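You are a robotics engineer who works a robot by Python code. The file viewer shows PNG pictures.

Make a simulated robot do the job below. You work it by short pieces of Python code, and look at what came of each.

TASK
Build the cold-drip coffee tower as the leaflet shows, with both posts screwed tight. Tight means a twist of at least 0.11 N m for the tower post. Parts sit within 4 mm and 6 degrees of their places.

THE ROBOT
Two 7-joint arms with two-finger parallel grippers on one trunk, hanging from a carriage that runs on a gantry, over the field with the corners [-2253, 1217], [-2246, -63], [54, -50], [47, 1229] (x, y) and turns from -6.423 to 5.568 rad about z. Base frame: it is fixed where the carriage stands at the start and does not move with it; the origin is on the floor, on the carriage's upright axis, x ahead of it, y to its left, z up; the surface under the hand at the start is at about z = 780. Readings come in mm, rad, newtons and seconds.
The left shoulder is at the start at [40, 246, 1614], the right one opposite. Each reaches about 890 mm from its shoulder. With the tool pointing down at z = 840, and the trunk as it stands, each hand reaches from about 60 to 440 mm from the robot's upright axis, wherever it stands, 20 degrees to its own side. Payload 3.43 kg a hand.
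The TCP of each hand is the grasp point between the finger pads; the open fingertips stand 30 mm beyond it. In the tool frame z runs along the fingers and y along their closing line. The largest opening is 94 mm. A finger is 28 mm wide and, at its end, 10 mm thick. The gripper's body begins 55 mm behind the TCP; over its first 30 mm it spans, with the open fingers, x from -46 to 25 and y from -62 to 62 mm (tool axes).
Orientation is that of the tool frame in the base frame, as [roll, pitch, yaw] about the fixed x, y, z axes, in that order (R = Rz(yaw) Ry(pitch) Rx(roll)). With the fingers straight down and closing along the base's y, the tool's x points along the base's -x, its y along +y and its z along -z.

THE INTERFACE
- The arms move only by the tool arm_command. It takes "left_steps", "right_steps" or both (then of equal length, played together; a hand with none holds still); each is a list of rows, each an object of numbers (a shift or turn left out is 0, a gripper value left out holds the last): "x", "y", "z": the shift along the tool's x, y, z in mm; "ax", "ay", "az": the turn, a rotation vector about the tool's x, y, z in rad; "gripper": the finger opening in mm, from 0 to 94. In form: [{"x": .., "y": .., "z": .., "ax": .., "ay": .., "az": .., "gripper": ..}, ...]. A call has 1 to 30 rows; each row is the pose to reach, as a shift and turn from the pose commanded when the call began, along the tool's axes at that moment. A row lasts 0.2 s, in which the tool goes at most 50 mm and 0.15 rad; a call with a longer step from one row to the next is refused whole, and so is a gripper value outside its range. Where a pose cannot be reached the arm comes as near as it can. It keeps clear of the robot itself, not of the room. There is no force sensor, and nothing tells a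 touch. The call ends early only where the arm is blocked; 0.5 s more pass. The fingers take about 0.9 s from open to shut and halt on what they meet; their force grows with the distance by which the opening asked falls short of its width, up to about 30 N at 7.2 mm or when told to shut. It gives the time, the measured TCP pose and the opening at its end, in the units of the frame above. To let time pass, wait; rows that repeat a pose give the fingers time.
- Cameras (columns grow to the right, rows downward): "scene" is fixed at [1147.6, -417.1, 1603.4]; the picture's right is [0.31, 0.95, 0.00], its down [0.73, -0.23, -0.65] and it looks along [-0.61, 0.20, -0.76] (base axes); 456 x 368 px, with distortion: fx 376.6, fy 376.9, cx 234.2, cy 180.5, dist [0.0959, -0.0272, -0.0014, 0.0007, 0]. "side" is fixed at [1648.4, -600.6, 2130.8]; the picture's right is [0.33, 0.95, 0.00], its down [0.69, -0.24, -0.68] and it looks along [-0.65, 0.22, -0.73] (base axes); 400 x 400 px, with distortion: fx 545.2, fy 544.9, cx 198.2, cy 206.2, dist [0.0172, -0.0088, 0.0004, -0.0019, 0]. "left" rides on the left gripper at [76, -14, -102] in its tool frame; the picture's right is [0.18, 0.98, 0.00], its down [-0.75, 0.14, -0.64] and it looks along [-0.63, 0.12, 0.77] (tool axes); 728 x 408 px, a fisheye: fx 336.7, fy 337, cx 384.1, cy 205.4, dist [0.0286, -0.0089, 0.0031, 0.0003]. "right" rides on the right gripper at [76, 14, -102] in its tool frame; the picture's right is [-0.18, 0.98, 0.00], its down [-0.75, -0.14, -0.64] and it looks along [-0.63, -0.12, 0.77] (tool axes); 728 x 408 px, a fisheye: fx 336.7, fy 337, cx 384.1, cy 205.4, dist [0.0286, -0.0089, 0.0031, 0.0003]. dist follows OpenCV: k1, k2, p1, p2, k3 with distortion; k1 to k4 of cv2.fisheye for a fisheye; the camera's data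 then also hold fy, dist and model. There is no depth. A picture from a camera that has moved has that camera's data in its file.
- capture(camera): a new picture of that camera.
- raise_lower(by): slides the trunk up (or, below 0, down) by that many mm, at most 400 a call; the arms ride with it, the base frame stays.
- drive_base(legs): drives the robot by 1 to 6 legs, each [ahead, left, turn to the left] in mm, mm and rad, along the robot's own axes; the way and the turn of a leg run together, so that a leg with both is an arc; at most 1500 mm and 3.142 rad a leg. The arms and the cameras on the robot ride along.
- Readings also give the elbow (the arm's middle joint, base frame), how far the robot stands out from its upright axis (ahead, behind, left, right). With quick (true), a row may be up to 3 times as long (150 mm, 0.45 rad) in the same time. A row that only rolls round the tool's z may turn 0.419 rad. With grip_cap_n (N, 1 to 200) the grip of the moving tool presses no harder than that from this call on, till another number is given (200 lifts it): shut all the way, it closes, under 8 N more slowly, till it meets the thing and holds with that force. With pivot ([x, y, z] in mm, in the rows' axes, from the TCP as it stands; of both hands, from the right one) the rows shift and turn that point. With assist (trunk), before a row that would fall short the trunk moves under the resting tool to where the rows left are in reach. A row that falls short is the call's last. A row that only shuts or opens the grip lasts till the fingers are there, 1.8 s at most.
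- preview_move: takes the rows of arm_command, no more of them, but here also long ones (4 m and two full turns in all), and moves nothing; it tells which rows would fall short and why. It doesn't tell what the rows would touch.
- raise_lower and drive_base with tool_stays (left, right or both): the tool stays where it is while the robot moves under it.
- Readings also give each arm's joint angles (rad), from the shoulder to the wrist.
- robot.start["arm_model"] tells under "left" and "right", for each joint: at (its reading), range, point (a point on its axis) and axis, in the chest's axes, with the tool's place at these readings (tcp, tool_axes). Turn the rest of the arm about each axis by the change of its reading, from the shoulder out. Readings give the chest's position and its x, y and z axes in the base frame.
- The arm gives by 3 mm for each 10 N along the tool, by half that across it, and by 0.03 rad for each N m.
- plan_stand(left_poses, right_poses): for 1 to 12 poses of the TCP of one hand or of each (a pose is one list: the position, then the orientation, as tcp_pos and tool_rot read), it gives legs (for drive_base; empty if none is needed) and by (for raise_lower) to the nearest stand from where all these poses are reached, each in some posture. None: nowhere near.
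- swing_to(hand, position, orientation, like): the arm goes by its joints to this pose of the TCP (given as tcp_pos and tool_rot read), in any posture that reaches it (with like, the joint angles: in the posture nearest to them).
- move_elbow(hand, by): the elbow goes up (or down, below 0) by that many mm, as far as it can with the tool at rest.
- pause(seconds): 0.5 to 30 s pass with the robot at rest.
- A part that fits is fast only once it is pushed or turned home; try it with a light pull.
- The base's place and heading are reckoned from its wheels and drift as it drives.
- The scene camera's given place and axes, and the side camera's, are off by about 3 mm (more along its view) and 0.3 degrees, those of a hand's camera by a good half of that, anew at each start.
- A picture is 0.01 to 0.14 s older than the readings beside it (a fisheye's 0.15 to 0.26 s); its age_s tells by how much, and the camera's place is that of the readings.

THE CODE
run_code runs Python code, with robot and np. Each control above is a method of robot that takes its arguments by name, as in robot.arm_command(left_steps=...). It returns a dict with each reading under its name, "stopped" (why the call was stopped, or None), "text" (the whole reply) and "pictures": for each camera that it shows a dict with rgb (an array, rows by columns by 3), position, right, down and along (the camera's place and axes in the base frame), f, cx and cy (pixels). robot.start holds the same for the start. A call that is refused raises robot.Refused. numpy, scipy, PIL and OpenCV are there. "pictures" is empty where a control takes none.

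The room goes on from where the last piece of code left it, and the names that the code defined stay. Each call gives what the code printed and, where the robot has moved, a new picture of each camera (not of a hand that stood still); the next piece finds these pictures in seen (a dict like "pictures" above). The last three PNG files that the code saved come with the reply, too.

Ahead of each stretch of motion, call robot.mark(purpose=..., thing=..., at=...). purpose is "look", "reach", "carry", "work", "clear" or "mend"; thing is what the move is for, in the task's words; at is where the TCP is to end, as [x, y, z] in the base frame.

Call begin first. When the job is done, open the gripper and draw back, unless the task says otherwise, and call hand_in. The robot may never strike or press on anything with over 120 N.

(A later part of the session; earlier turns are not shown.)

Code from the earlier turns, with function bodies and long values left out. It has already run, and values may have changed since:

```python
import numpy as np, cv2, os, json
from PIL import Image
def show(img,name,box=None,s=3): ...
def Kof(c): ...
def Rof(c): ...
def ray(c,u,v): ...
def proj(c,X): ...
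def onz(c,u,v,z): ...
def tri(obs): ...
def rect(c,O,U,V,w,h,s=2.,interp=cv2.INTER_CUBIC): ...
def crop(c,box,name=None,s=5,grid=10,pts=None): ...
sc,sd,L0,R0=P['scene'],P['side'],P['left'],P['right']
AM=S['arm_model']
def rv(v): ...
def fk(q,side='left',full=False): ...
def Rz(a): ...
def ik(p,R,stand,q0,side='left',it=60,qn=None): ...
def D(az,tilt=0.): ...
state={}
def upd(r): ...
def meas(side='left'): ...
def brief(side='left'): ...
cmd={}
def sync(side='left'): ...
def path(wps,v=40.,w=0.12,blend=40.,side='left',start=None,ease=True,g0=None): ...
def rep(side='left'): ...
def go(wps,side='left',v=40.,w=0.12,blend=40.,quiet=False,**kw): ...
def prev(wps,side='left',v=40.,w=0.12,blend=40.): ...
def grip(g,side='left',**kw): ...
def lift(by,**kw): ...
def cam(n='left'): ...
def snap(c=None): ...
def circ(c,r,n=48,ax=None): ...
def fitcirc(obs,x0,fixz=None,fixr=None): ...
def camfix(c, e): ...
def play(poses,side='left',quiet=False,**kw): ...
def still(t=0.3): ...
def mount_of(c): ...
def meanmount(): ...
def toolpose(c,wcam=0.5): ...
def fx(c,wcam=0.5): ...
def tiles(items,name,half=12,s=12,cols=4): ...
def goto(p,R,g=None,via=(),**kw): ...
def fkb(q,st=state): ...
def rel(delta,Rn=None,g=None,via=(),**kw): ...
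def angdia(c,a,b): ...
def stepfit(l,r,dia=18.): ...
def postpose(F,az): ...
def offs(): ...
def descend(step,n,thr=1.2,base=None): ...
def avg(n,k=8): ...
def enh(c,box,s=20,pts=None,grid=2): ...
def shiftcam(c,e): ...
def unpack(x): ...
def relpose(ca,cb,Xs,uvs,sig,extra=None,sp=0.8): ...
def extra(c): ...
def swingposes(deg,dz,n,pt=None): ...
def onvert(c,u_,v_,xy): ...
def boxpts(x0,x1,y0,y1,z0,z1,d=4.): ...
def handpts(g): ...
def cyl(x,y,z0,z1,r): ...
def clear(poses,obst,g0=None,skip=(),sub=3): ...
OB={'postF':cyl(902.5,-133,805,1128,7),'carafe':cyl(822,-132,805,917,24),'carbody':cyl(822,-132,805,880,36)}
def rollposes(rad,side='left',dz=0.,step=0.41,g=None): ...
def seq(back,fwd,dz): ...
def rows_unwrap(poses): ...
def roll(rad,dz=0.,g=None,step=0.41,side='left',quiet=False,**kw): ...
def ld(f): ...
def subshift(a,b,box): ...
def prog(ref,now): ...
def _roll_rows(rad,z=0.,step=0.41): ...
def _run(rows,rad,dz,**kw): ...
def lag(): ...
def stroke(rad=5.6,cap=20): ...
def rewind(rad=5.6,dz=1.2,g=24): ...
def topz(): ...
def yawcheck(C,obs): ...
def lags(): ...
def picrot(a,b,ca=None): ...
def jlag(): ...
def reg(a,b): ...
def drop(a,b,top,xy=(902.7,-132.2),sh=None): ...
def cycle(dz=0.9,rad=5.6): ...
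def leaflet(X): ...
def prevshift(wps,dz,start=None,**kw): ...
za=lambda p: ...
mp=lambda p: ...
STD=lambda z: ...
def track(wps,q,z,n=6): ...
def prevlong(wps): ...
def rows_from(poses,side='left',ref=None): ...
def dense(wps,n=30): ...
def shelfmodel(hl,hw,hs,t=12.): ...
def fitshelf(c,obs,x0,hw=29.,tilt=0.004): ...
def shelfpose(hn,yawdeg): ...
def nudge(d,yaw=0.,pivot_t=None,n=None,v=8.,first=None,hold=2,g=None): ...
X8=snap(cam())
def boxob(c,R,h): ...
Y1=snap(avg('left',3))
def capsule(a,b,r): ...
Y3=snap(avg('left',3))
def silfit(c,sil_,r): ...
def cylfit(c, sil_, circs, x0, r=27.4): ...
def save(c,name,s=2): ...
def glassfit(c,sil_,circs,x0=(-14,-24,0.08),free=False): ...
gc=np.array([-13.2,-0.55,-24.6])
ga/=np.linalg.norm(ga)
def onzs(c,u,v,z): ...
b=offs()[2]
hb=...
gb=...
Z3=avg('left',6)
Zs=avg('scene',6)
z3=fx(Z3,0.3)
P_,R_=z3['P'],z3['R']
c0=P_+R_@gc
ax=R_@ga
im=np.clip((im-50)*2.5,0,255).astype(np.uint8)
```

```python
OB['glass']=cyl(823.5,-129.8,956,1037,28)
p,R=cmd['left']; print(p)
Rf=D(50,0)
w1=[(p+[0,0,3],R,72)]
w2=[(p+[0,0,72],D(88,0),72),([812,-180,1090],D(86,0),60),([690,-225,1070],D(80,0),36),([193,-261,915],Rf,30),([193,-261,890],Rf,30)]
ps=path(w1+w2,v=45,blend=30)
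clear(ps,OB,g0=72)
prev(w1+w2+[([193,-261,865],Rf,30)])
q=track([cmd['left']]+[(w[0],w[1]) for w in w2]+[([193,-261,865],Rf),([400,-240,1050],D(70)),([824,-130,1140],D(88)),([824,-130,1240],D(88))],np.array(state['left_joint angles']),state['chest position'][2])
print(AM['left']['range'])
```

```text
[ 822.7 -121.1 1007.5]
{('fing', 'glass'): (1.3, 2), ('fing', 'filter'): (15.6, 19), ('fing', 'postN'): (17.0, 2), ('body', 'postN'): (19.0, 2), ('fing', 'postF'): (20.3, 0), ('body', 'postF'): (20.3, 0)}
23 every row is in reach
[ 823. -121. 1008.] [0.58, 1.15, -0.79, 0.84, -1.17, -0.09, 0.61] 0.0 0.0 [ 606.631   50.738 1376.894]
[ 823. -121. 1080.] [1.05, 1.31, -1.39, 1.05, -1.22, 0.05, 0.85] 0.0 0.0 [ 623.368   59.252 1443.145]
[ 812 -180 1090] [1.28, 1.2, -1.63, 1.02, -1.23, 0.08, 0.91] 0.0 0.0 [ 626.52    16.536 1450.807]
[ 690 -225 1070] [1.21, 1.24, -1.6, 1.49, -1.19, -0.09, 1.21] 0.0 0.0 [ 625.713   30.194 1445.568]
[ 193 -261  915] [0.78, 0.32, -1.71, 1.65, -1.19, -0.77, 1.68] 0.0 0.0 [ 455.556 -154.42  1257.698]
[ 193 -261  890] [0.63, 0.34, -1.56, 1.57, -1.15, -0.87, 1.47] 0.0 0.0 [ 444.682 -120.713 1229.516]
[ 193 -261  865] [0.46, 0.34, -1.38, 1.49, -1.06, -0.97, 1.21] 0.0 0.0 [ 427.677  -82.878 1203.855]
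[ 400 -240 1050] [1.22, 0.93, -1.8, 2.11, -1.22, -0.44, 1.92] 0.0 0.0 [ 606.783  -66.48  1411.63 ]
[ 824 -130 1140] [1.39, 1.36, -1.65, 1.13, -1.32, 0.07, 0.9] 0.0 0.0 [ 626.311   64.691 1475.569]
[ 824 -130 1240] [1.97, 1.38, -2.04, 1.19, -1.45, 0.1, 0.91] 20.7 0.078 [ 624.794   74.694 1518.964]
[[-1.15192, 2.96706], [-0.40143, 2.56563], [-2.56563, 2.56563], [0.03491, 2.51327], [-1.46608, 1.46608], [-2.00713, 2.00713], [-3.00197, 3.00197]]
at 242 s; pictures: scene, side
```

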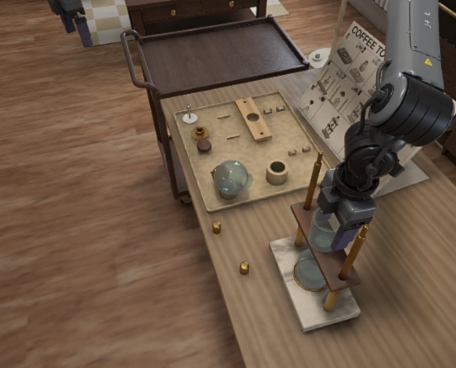

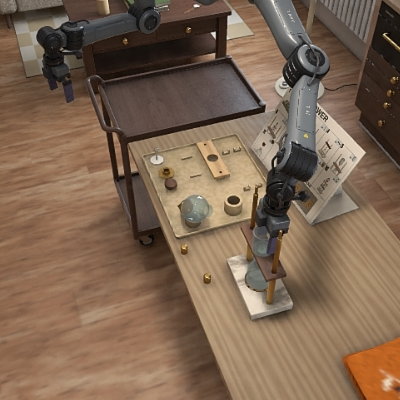

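```python
w3=[([815,-175,1097],D(86,0),60),([690,-225,1075],D(80,0),36),([230,-260,935],D(52,0),30),([193,-261,890],Rf,30)]
ps=prevshift(w3+[([193,-261,865],Rf,30)],83,v=45,blend=30)
ps=prevshift(w3+[([273,-250,820],D(40),30),([344,-254,820],D(40),30),([267,-71,810],D(90),30)],83,v=45,blend=30)
q=track([(p+[0,0,83],R)]+[(w[0],w[1]) for w in w3]+[([193,-261,865],Rf),([400,-240,1050],D(70)),([824,-130,1140],D(88)),([824,-130,1240],D(88))],np.array(state['left_joint angles']),state['chest position'][2]+83)
```

```text
19 every row is in reach
29 every row is in reach
[ 823. -121. 1090.] [0.58, 1.15, -0.79, 0.84, -1.17, -0.09, 0.61] 0.0 0.0 [ 606.631   50.738 1459.894]
[ 815 -175 1097] [0.99, 1.07, -1.37, 0.78, -1.15, 0.04, 0.76] 0.0 0.0 [ 613.146   -9.282 1479.623]
[ 690 -225 1075] [0.94, 1.13, -1.44, 1.3, -1.07, -0.13, 1.1] 0.0 0.0 [ 614.791   12.118 1480.557]
[ 230 -260  935] [0.49, 0.41, -1.41, 1.48, -0.98, -0.9, 1.17] 0.0 0.0 [ 450.669  -76.419 1296.538]
[ 193 -261  890] [0.34, 0.29, -1.31, 1.29, -0.76, -0.96, 0.83] 0.0 0.0 [ 400.434  -58.588 1268.15 ]
[ 193 -261  865] [0.29, 0.25, -1.26, 1.19, -0.62, -0.95, 0.65] 0.0 0.0 [ 383.181  -49.302 1260.309]
[ 400 -240 1050] [0.79, 0.88, -1.48, 1.88, -1.17, -0.61, 1.64] 0.0 0.0 [ 580.68   -35.332 1413.267]
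[ 824 -130 1140] [1.08, 1.26, -1.49, 0.99, -1.16, 0.09, 0.85] 0.0 0.0 [ 623.466   41.439 1517.934]
[ 824 -130 1240] [1.45, 1.37, -1.67, 1.15, -1.36, 0.07, 0.9] 0.0 0.0 [ 626.201   67.937 1564.505]
at 242 s; pictures: scene, side
```

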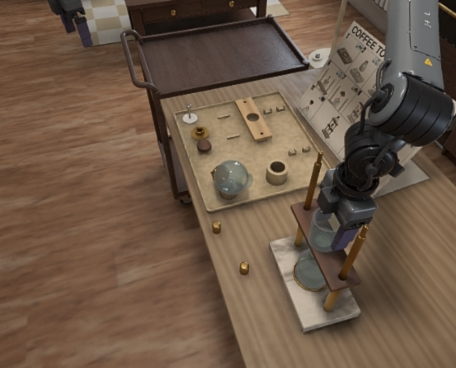

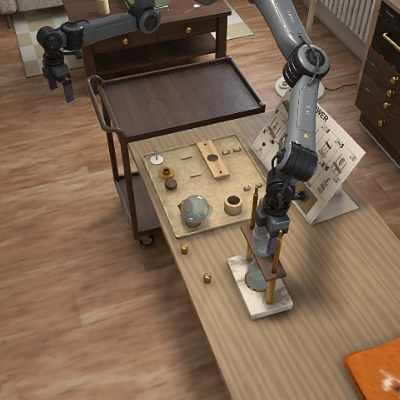

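```python
p,R=cmd['left']
robot.mark(purpose='clear',thing='glass',at=[823,-121,1092])
play([(p+[0,0,2],R,None),(p+[0,0,2.5],R,74),(p+[0,0,2.5],R,74),(p+[0,0,2.5],R,74)])
print(state['left_gripper_width'])
assert state['left_gripper_width']>68
lift(82)
Z4=avg('left',6); Zs=avg('scene',6)
save(Z4,'z0.png',2); crop(Zs,(280,170,380,290),'c2.png',s=9,grid=10)
```

```text
t 243.4 tcp [ 821.7 -119.1 1008.6] meas-cmd [-1.   2.  -1.4] rot err mrad [ 2.611 -5.677 -1.507] grip 73.8 q [0.419, 1.068, -0.358, 0.789, -1.272, -0.335, 0.457] chest z 1496.3
73.8
stopped None []
t 245.0 tcp [ 821.5 -118.9 1090.8] meas-cmd [-1.2  2.2 -1.2] rot err mrad [ 2.6   -5.682 -5.507] grip 73.8 q [0.417, 1.073, -0.358, 0.799, -1.278, -0.335, 0.466] chest z 1576.0
at 245 s; pictures: scene, right, left, side, z0.png, c2.png
```

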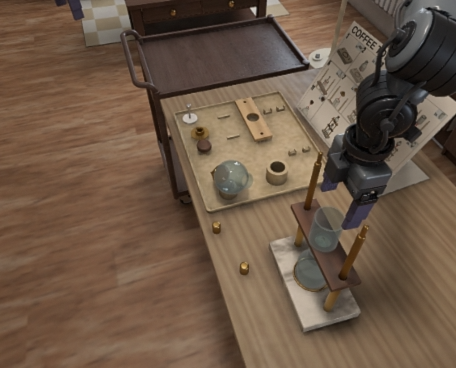

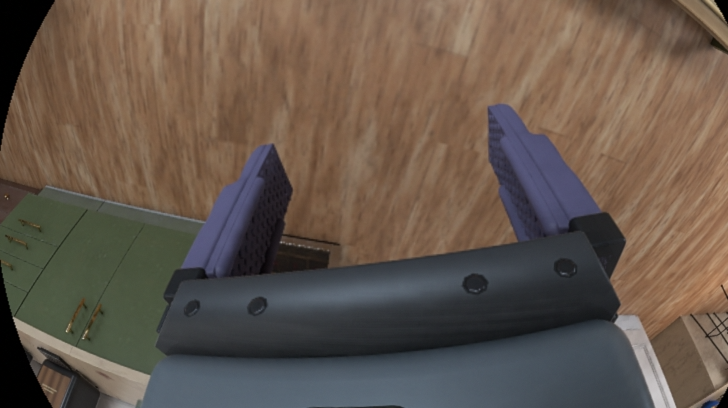

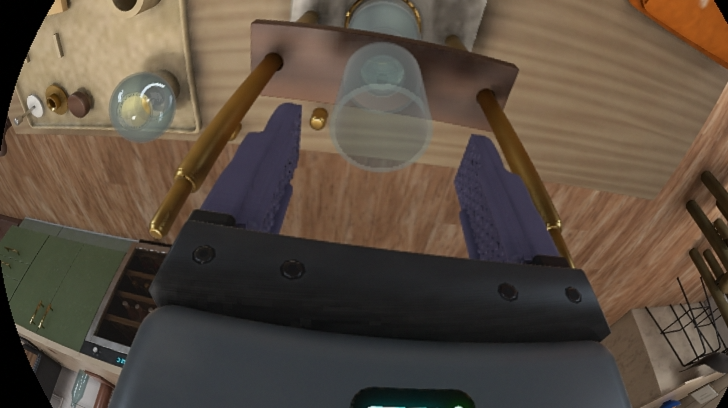

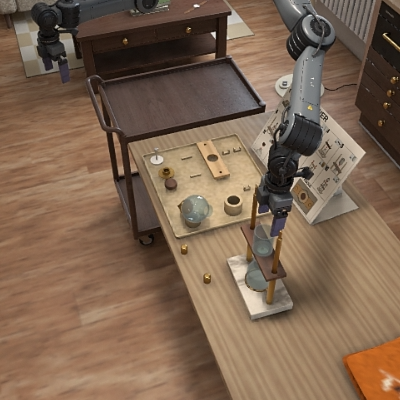

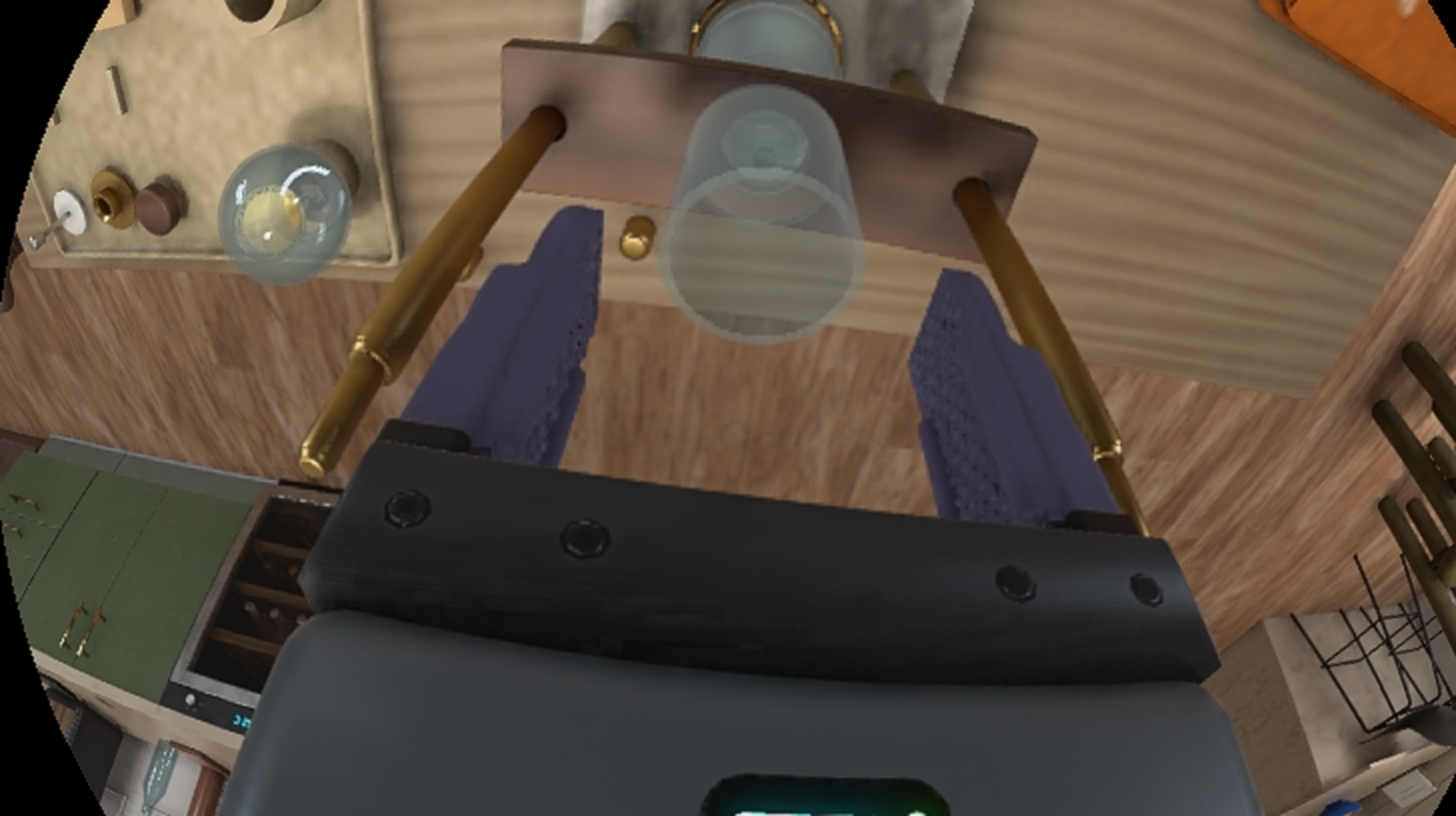

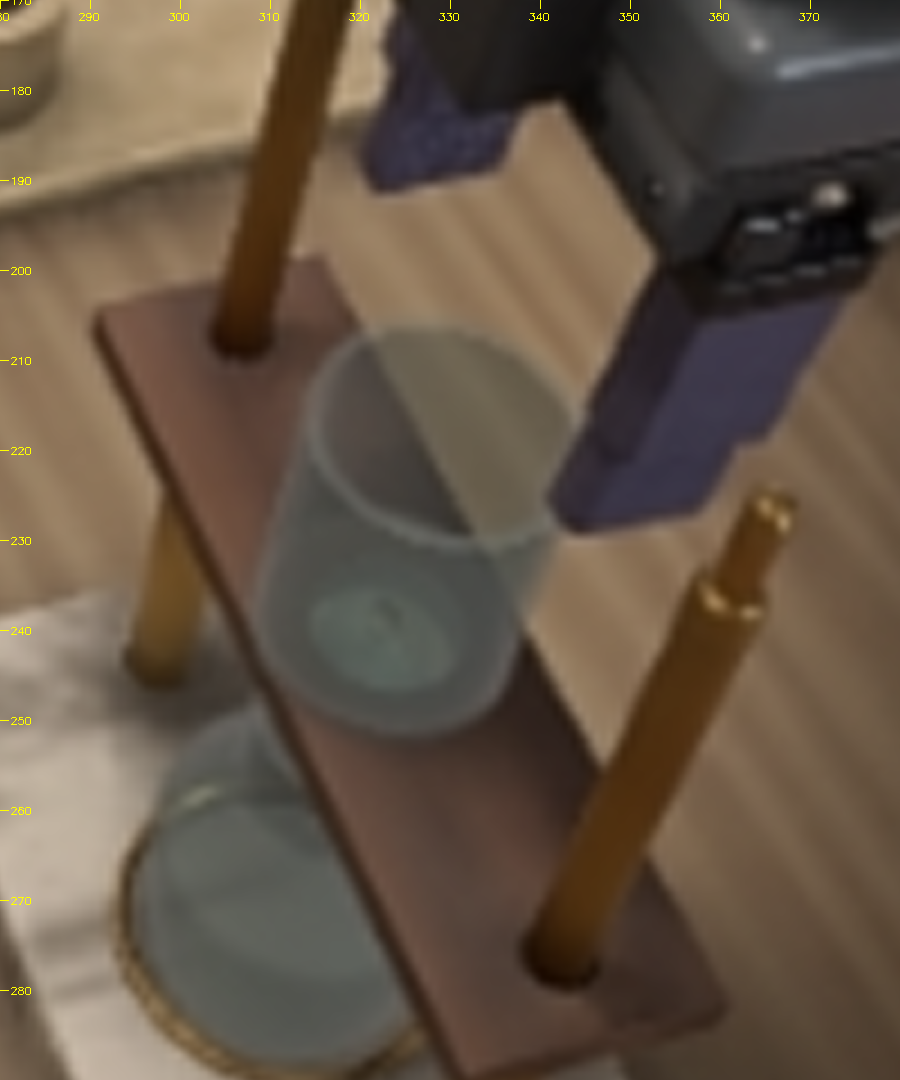

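```python
z4=fx(Z4,0.3)
im=crop(Z4,(320,35,445,180),None,s=8,grid=10).astype(float); im=np.clip((im-60)*2.5,0,255).astype(np.uint8)
Image.fromarray(im).save('c1.png')
crop(Z4,(5,70,105,140),'c2.png',s=10,grid=10)
crop(Zs,(170,95,225,160),'c3.png',s=14,grid=10)
```

```text
at 245 s; pictures: c1.png, c2.png, c3.png
```

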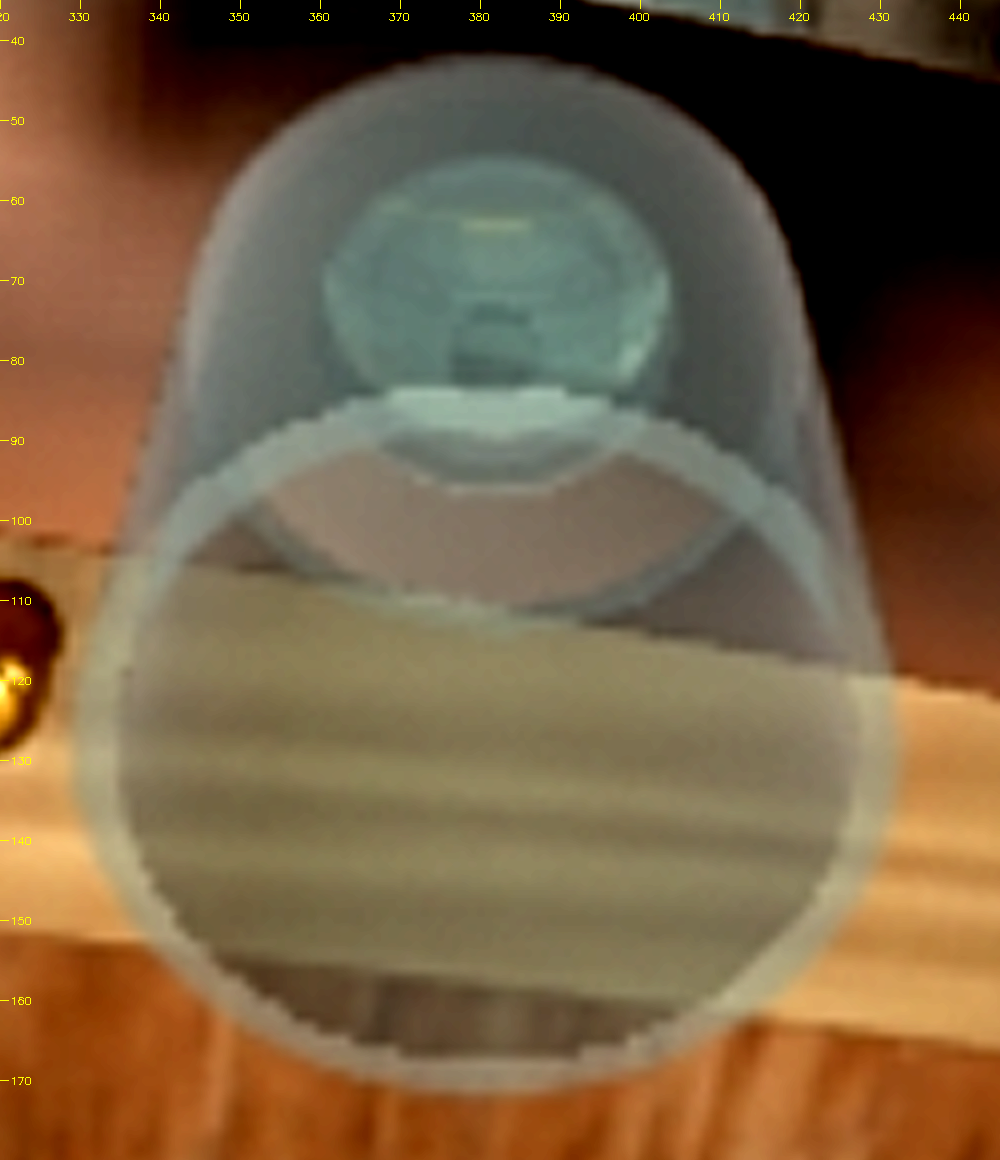

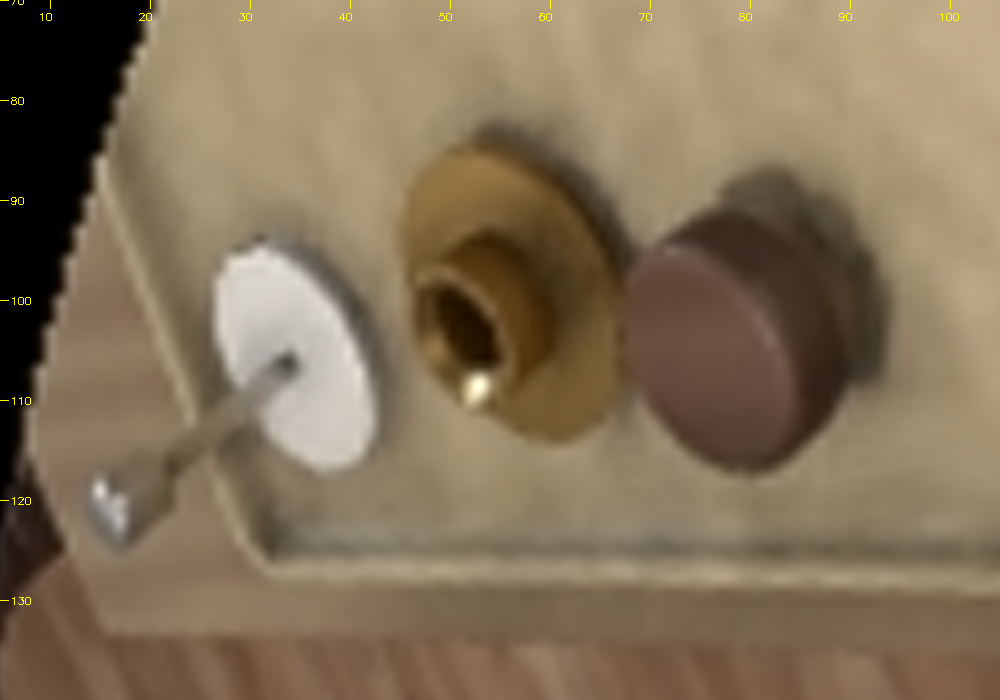

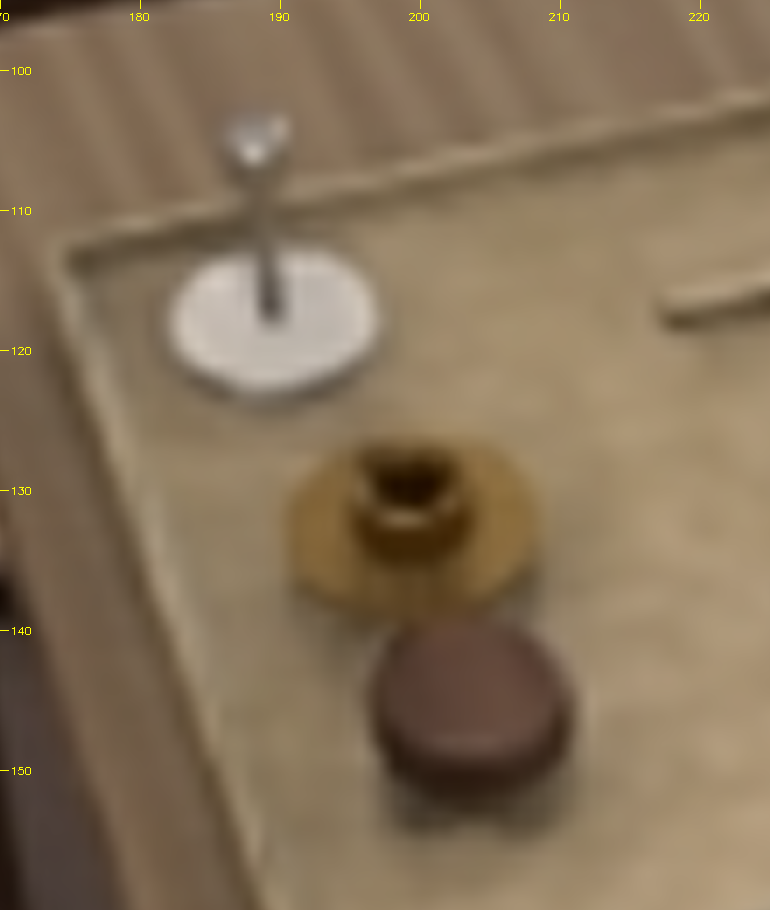

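```python
ro=[(329,125),(432.7,126),(381,171.8),(381,83.2),(343,97),(343,155),(417,157),(418,96.5)]
ri=[(334.5,125),(427.7,126),(381,167),(381,88.5),(347,100.5),(347,153),(413,155),(414,100)]
bo=[(381,41.7),(360,47.5),(402,47.5),(348,59),(414,58),(381,114.5),(360,107.5),(402,109)]
print('bottom',fitcirc([(z4,bo)],[824,-129,956,27],fixz=956))
for z in (1032,1034,1036,1038): print(z,fitcirc([(z4,ro)],[824,-129,z,27],fixz=z),fitcirc([(z4,ri)],[824,-129,z,27],fixz=z)[0][3])
print('knob top',tri([(z4,16,121),(sc,188.3,104.8)]),'stem foot',tri([(z4,33.7,106.2),(sc,189.4,117.6)]))
print('lid boss',tri([(z4,51.3,103),(sc,199.1,129.4)]),'stopper',tri([(z4,76.3,105.7),(sc,203.7,144)]))
```

```text
bottom (array([ 821.369, -132.765,  956.   ,   28.928]), 0.2600528332342167)
1032 (array([ 821.545, -130.612, 1032.   ,   27.787]), 0.45563193885081565) 24.876317177214116
1034 (array([ 821.401, -129.412, 1034.   ,   27.433]), 0.4498260150310278) 24.559328820232594
1036 (array([ 821.257, -128.211, 1036.   ,   27.079]), 0.4440200900449001) 24.242341397598533
1038 (array([ 821.113, -127.011, 1038.   ,   26.725]), 0.43821416553306836) 23.92535193930864
knob top (array([ 189.278, -261.7  ,  840.957]), [0.9, 0.9]) stem foot (array([ 188.192, -262.842,  789.04 ]), [1.6, 1.6])
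lid boss (array([ 269.154, -250.03 ,  803.129]), [1.1, 1.1]) stopper (array([ 341.53 , -254.203,  807.627]), [0.7, 0.7])
at 245 s; pictures: none, as the robot has not moved
```

```python
Zs=avg('scene',16)
im=crop(Zs,(300,198,355,262),None,s=16,grid=5).astype(float); im=np.clip((im-45)*2.6,0,255).astype(np.uint8)
pts=np.concatenate([proj(sc,circ([824.6,-130.1,z],r,40)) for z,r in [(956,27.6),(1033,27.6),(956,15.85)]])
for p_ in pts: cv2.circle(im,(int((p_[0]-300)*16),int((p_[1]-198)*16)),2,(255,0,0),-1)
Image.fromarray(im).save('c1.png')
hb=fitcirc([(z4,[(382,54.3),(370,57.5),(394,57.5),(360.5,71),(404,72)])],[824,-129,956,15.8],fixz=956,fixr=15.85); print(hb)
h=hb[0]
im=crop(Z4,(320,25,445,180),None,s=8,grid=10).astype(float); im=np.clip((im-40)*2.2,0,255).astype(np.uint8)
pts=np.concatenate([proj(z4,circ([h[0],h[1],z],r,40)) for z,r in [(956,27.6),(1033,27.6),(956,15.85),(944.5,15.85)]])
for p_ in pts: cv2.circle(im,(int((p_[0]-320)*8),int((p_[1]-25)*8)),2,(255,0,0),-1)
Image.fromarray(im).save('c2.png')
for uv in [(255,21),(517,70),(262,96),(490,129),(340,106),(430,120.5)]: print(uv,onz(z4,*uv,956))
```

```text
(array([ 821.249, -128.8  ,  956.   ,   15.85 ]), 0.04983560643599523)
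(255, 21) [727.295 -96.224 956.   ]
(517, 70) [ 919.151 -105.2    956.   ]
(262, 96) [ 730.851 -156.037  956.   ]
(490, 129) [ 914.745 -159.529  956.   ]
(340, 106) [ 792.879 -158.733  956.   ]
(430, 120.5) [ 863.997 -161.048  956.   ]
at 245 s; pictures: c1.png, c2.png
```

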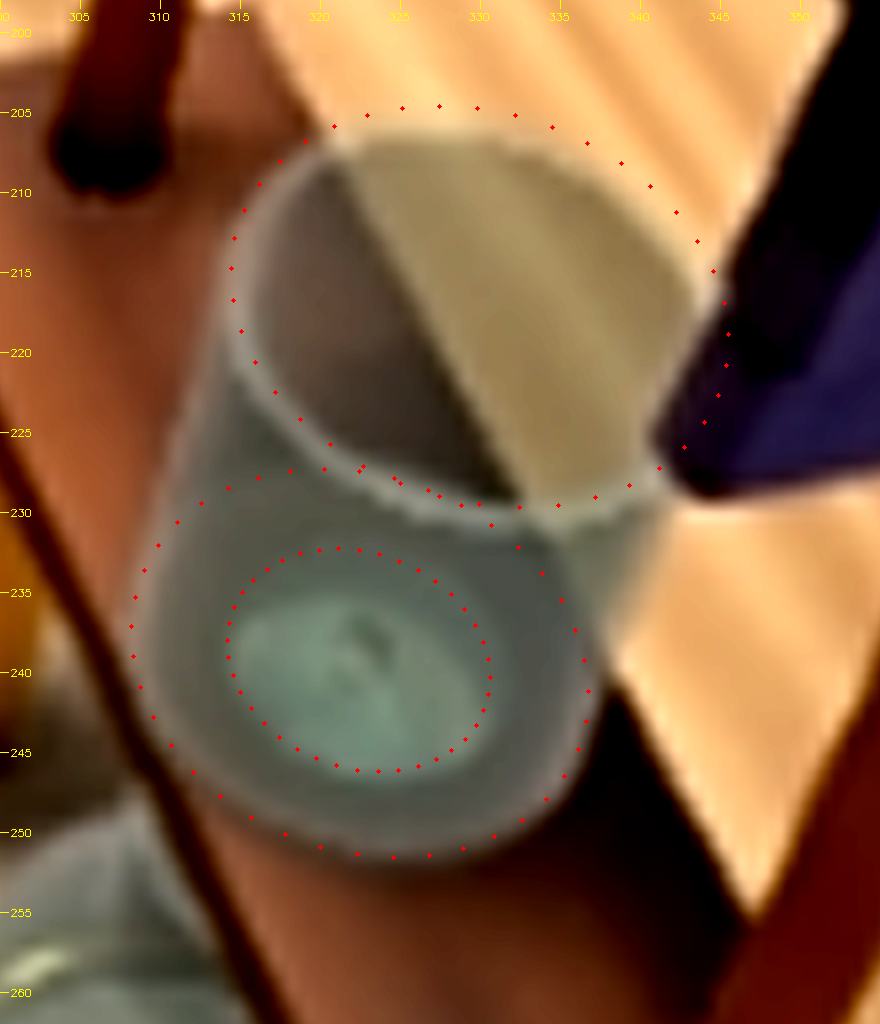

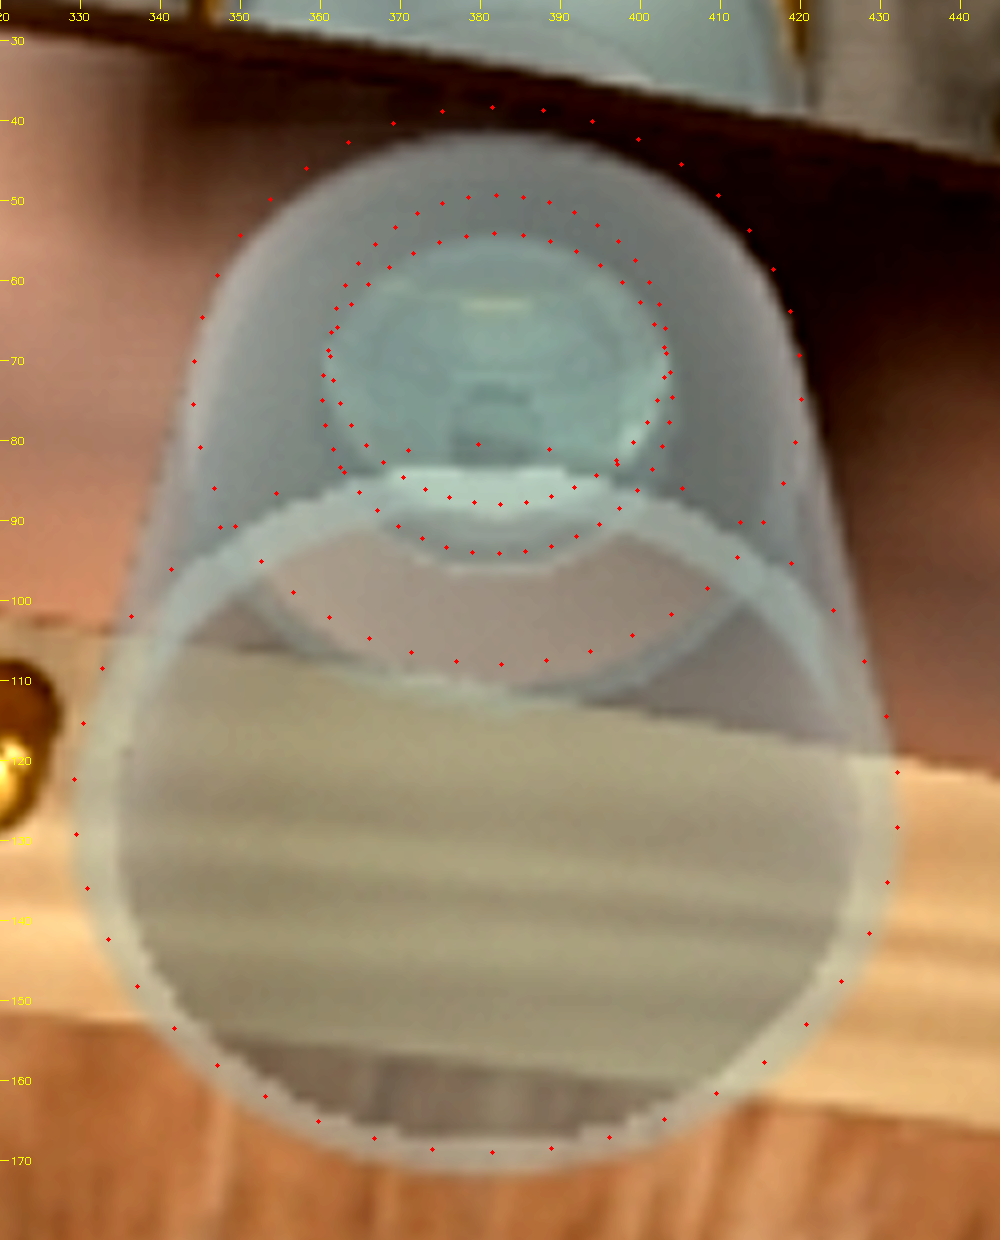

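```python
L=[(k,np.round(v['position']).tolist()) for k,v in globals().items() if isinstance(v,dict) and 'rgb' in v and 'position' in v and k[0].isupper()]
print(L)
```

```text
[('L0', [385.0, 19.0, 1161.0]), ('R0', [326.0, -286.0, 1218.0]), ('C1', [360.0, -142.0, 1161.0]), ('C2', [359.0, -142.0, 1162.0]), ('C3', [359.0, -143.0, 1042.0]), ('Ca', [347.0, -143.0, 1008.0]), ('Cg', [349.0, -143.0, 1008.0]), ('C4', [646.0, -73.0, 1137.0]), ('C5', [808.0, -50.0, 1077.0]), ('L0s', [385.0, 19.0, 1161.0]), ('C6', [807.0, -56.0, 1042.0]), ('C7', [809.0, -53.0, 1031.0]), ('C8', [479.0, 10.0, 912.0]), ('Cx', [480.0, 10.0, 912.0]), ('C', [687.0, -182.0, 1199.0]), ('C9', [441.0, 8.0, 859.0]), ('C10', [442.0, 6.0, 858.0]), ('C11', [442.0, 6.0, 919.0]), ('CT', [75.0, -13.0, -102.0]), ('C12', [853.0, -94.0, 1150.0]), ('C13', [854.0, -93.0, 1082.0]), ('C14', [849.0, -109.0, 1062.0]), ('A14', [849.0, -109.0, 1062.0]), ('A15', [852.0, -108.0, 1056.0]), ('A16', [851.0, -110.0, 1054.0]), ('A17', [897.0, -76.0, 1054.0]), ('A18', [885.0, -40.0, 1067.0]), ('T1', [970.0, -92.0, 1240.0]), ('T2', [834.0, -168.0, 1204.0]), ('T3', [872.0, -202.0, 1204.0]), ('T4', [873.0, -203.0, 1203.0]), ('T5', [837.0, -167.0, 1204.0]), ('Tn', [874.0, -202.0, 1199.0]), ('B4', [868.0, -200.0, 1199.0]), ('B5', [866.0, -200.0, 1201.0]), ('T6', [873.0, -202.0, 1202.0]), ('T7', [873.0, -201.0, 1199.0]), ('U1', [460.0, 52.0, 882.0]), ('U2', [441.0, 52.0, 860.0]), ('U3', [693.0, -91.0, 1070.0]), ('U4', [745.0, -70.0, 1055.0]), ('U5', [739.0, -31.0, 1069.0]), ('V1', [811.0, -93.0, 1204.0]), ('V2', [668.0, -156.0, 1203.0]), ('G1', [456.0, -75.0, 1040.0]), ('X1', [20.0, -169.0, 879.0]), ('X2', [50.0, -168.0, 849.0]), ('X3', [52.0, -169.0, 893.0]), ('X4', [601.0, -134.0, 1193.0]), ('X5', [605.0, -136.0, 1152.0]), ('X6', [605.0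, -135.0, 1135.0]), ('X7', [604.0, -134.0, 1071.0]), ('X8', [604.0, -136.0, 1000.0]), ('X9', [604.0, -136.0, 1000.0]), ('Y1', [636.0, 46.0, 1027.0]), ('Y2', [636.0, 46.0, 1027.0]), ('Y3', [618.0, -49.0, 981.0]), ('Y4', [645.0, -26.0, 943.0]), ('Y5', [645.0, -27.0, 968.0]), ('Y6', [790.0, 81.0, 966.0]), ('Z0', [790.0, 81.0, 966.0]), ('Zs', [1148.0, -417.0, 1603.0]), ('Zd', [1648.0, -601.0, 2131.0]), ('Z1', [811.0, -30.0, 1143.0]), ('Z2', [811.0, -36.0, 1121.0]), ('Z3', [813.0, -34.0, 1107.0]), ('Z4', [810.0, -35.0, 1189.0])]
at 245 s; pictures: none, as the robot has not moved
```

```python
save(Y3,'c1.png',2); save(Y1,'c2.png',2); save(X8,'c3.png',2)
```

```text
at 245 s; pictures: c1.png, c2.png, c3.png
```

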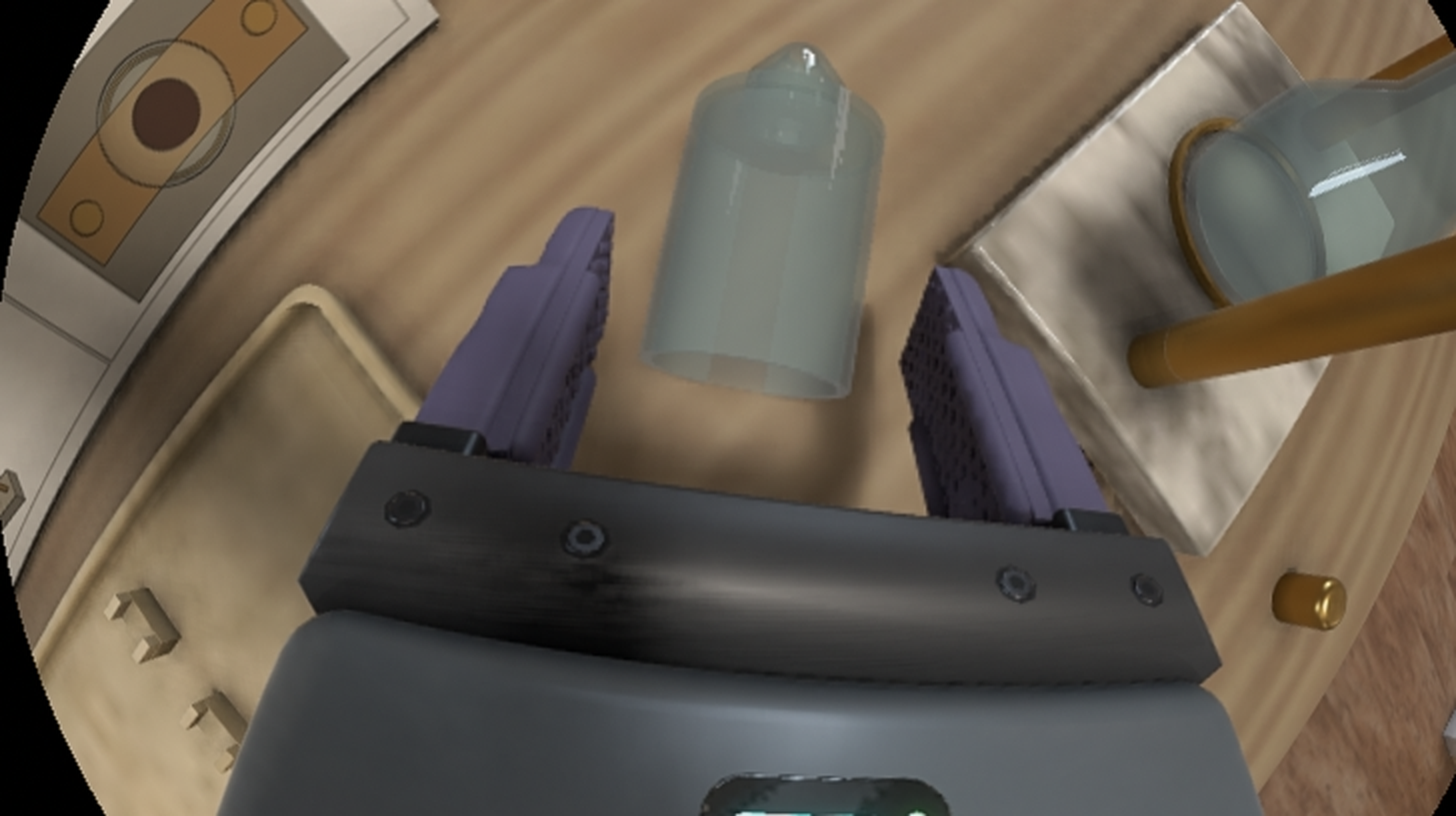

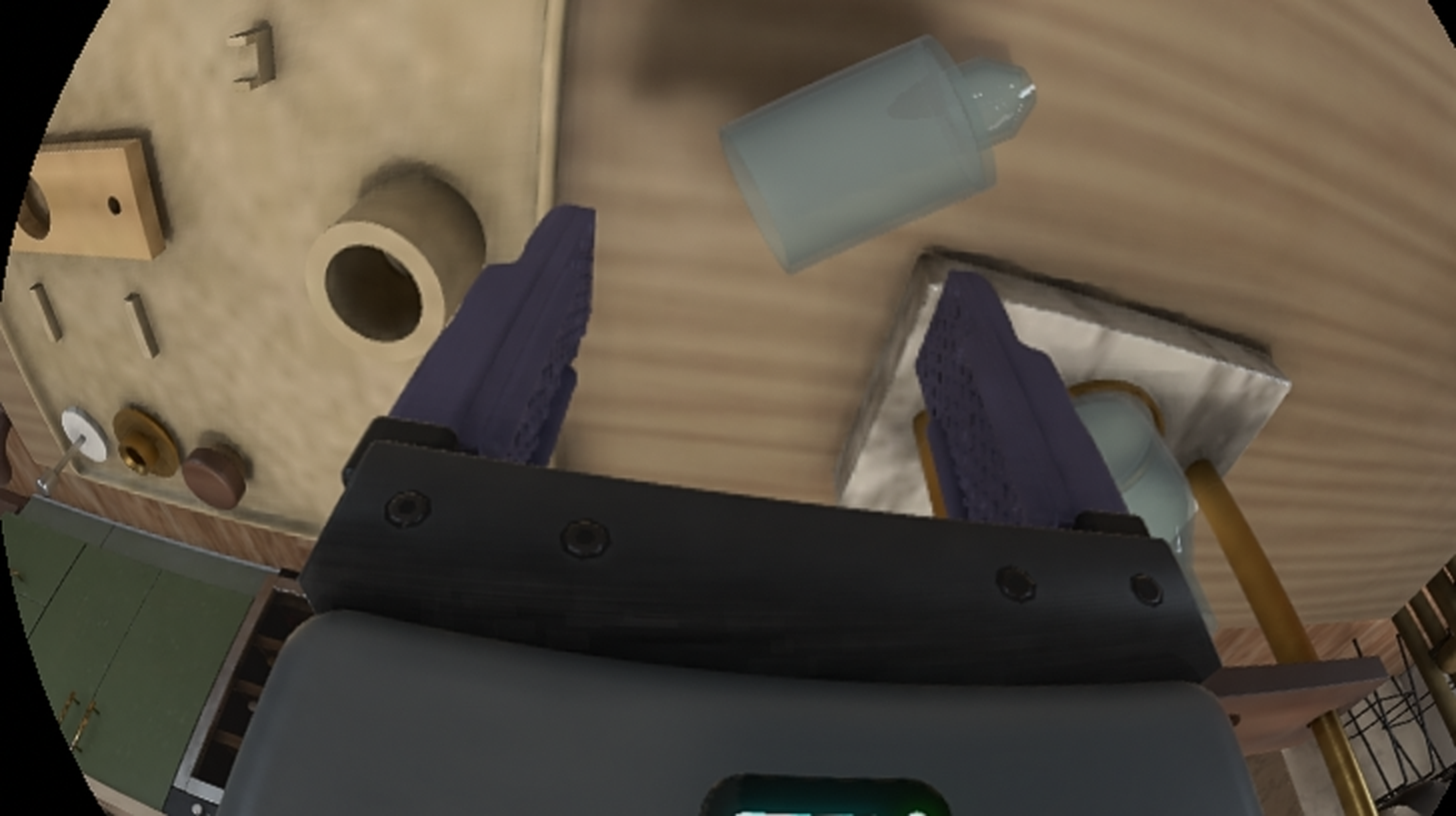

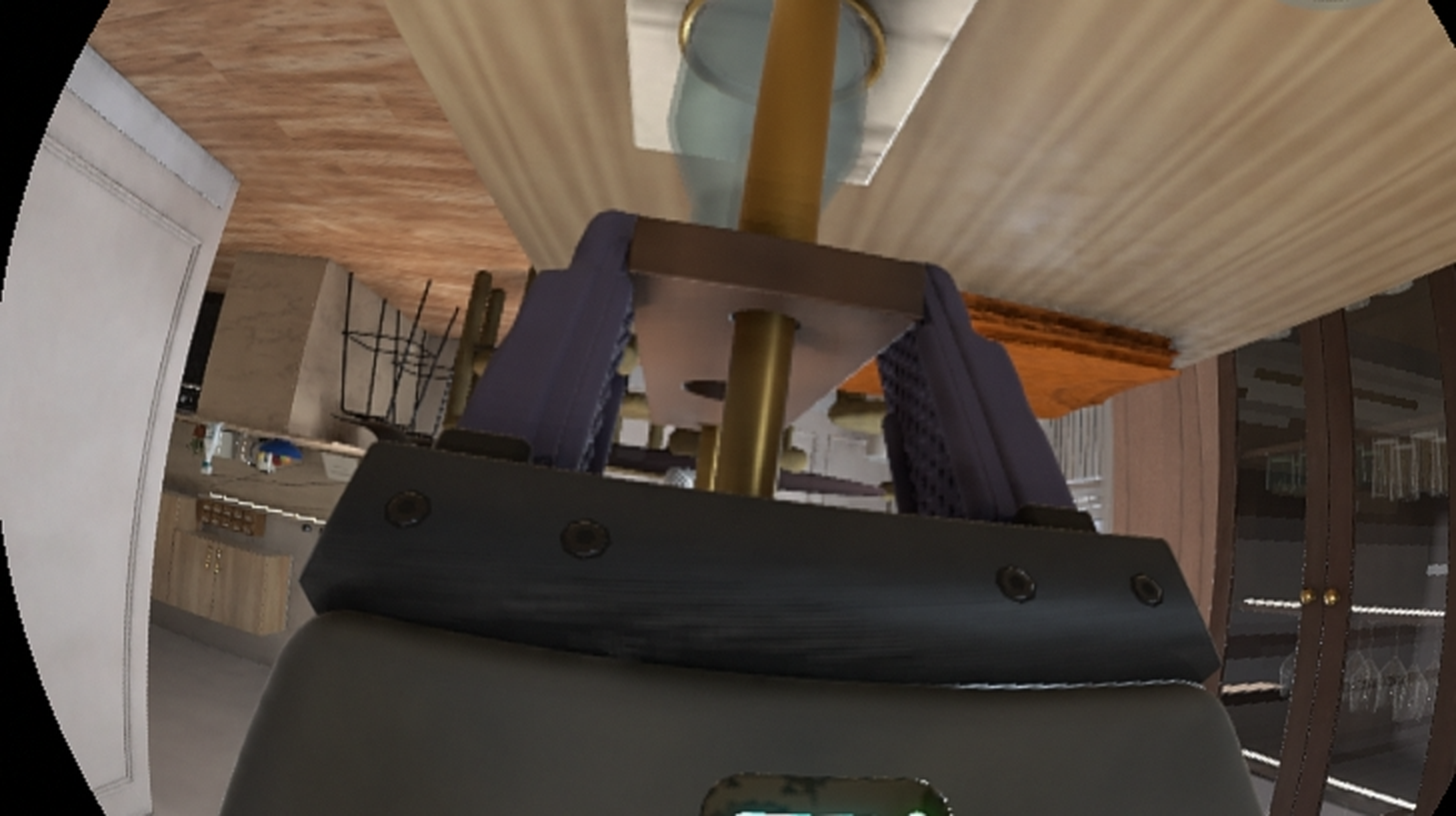

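```python
w3=[([815,-175,1097],D(86,0),60),([690,-225,1075],D(80,0),36),([240,-260,935],D(52,0),30),([191,-261.5,905],Rf,30),([191,-261.5,888],Rf,30)]
ps=path(w3,v=48,blend=30)
clear(ps,OB)
robot.mark(purpose='reach',thing='filter',at=[191,-261,864])
play(ps+[ps[-1]]*2,grip_cap_n=200)
F1=avg('left',6); f1=fx(F1,0.3)
save(F1,'z0.png',2); crop(F1,(320,20,440,170),'c1.png',s=7,grid=10)
```

```text
{('fing', 'filter'): (13.3, 16), ('fing', 'postN'): (17.5, 0), ('fing', 'postF'): (20.0, 0), ('fing', 'glass'): (25.1, 0), ('body', 'postN'): (31.2, 2), ('body', 'postF'): (32.6, 0)}
t 248.8 tcp [ 190.1 -258.1  883.4] meas-cmd [-0.9  3.4 -4.6] rot err mrad [-4.1   -6.468  4.332] grip 30.0 q [0.278, 0.283, -1.236, 1.286, -0.688, -1.004, 0.716] chest z 1577.9
at 249 s; pictures: scene, left, side, z0.png, c1.png
```

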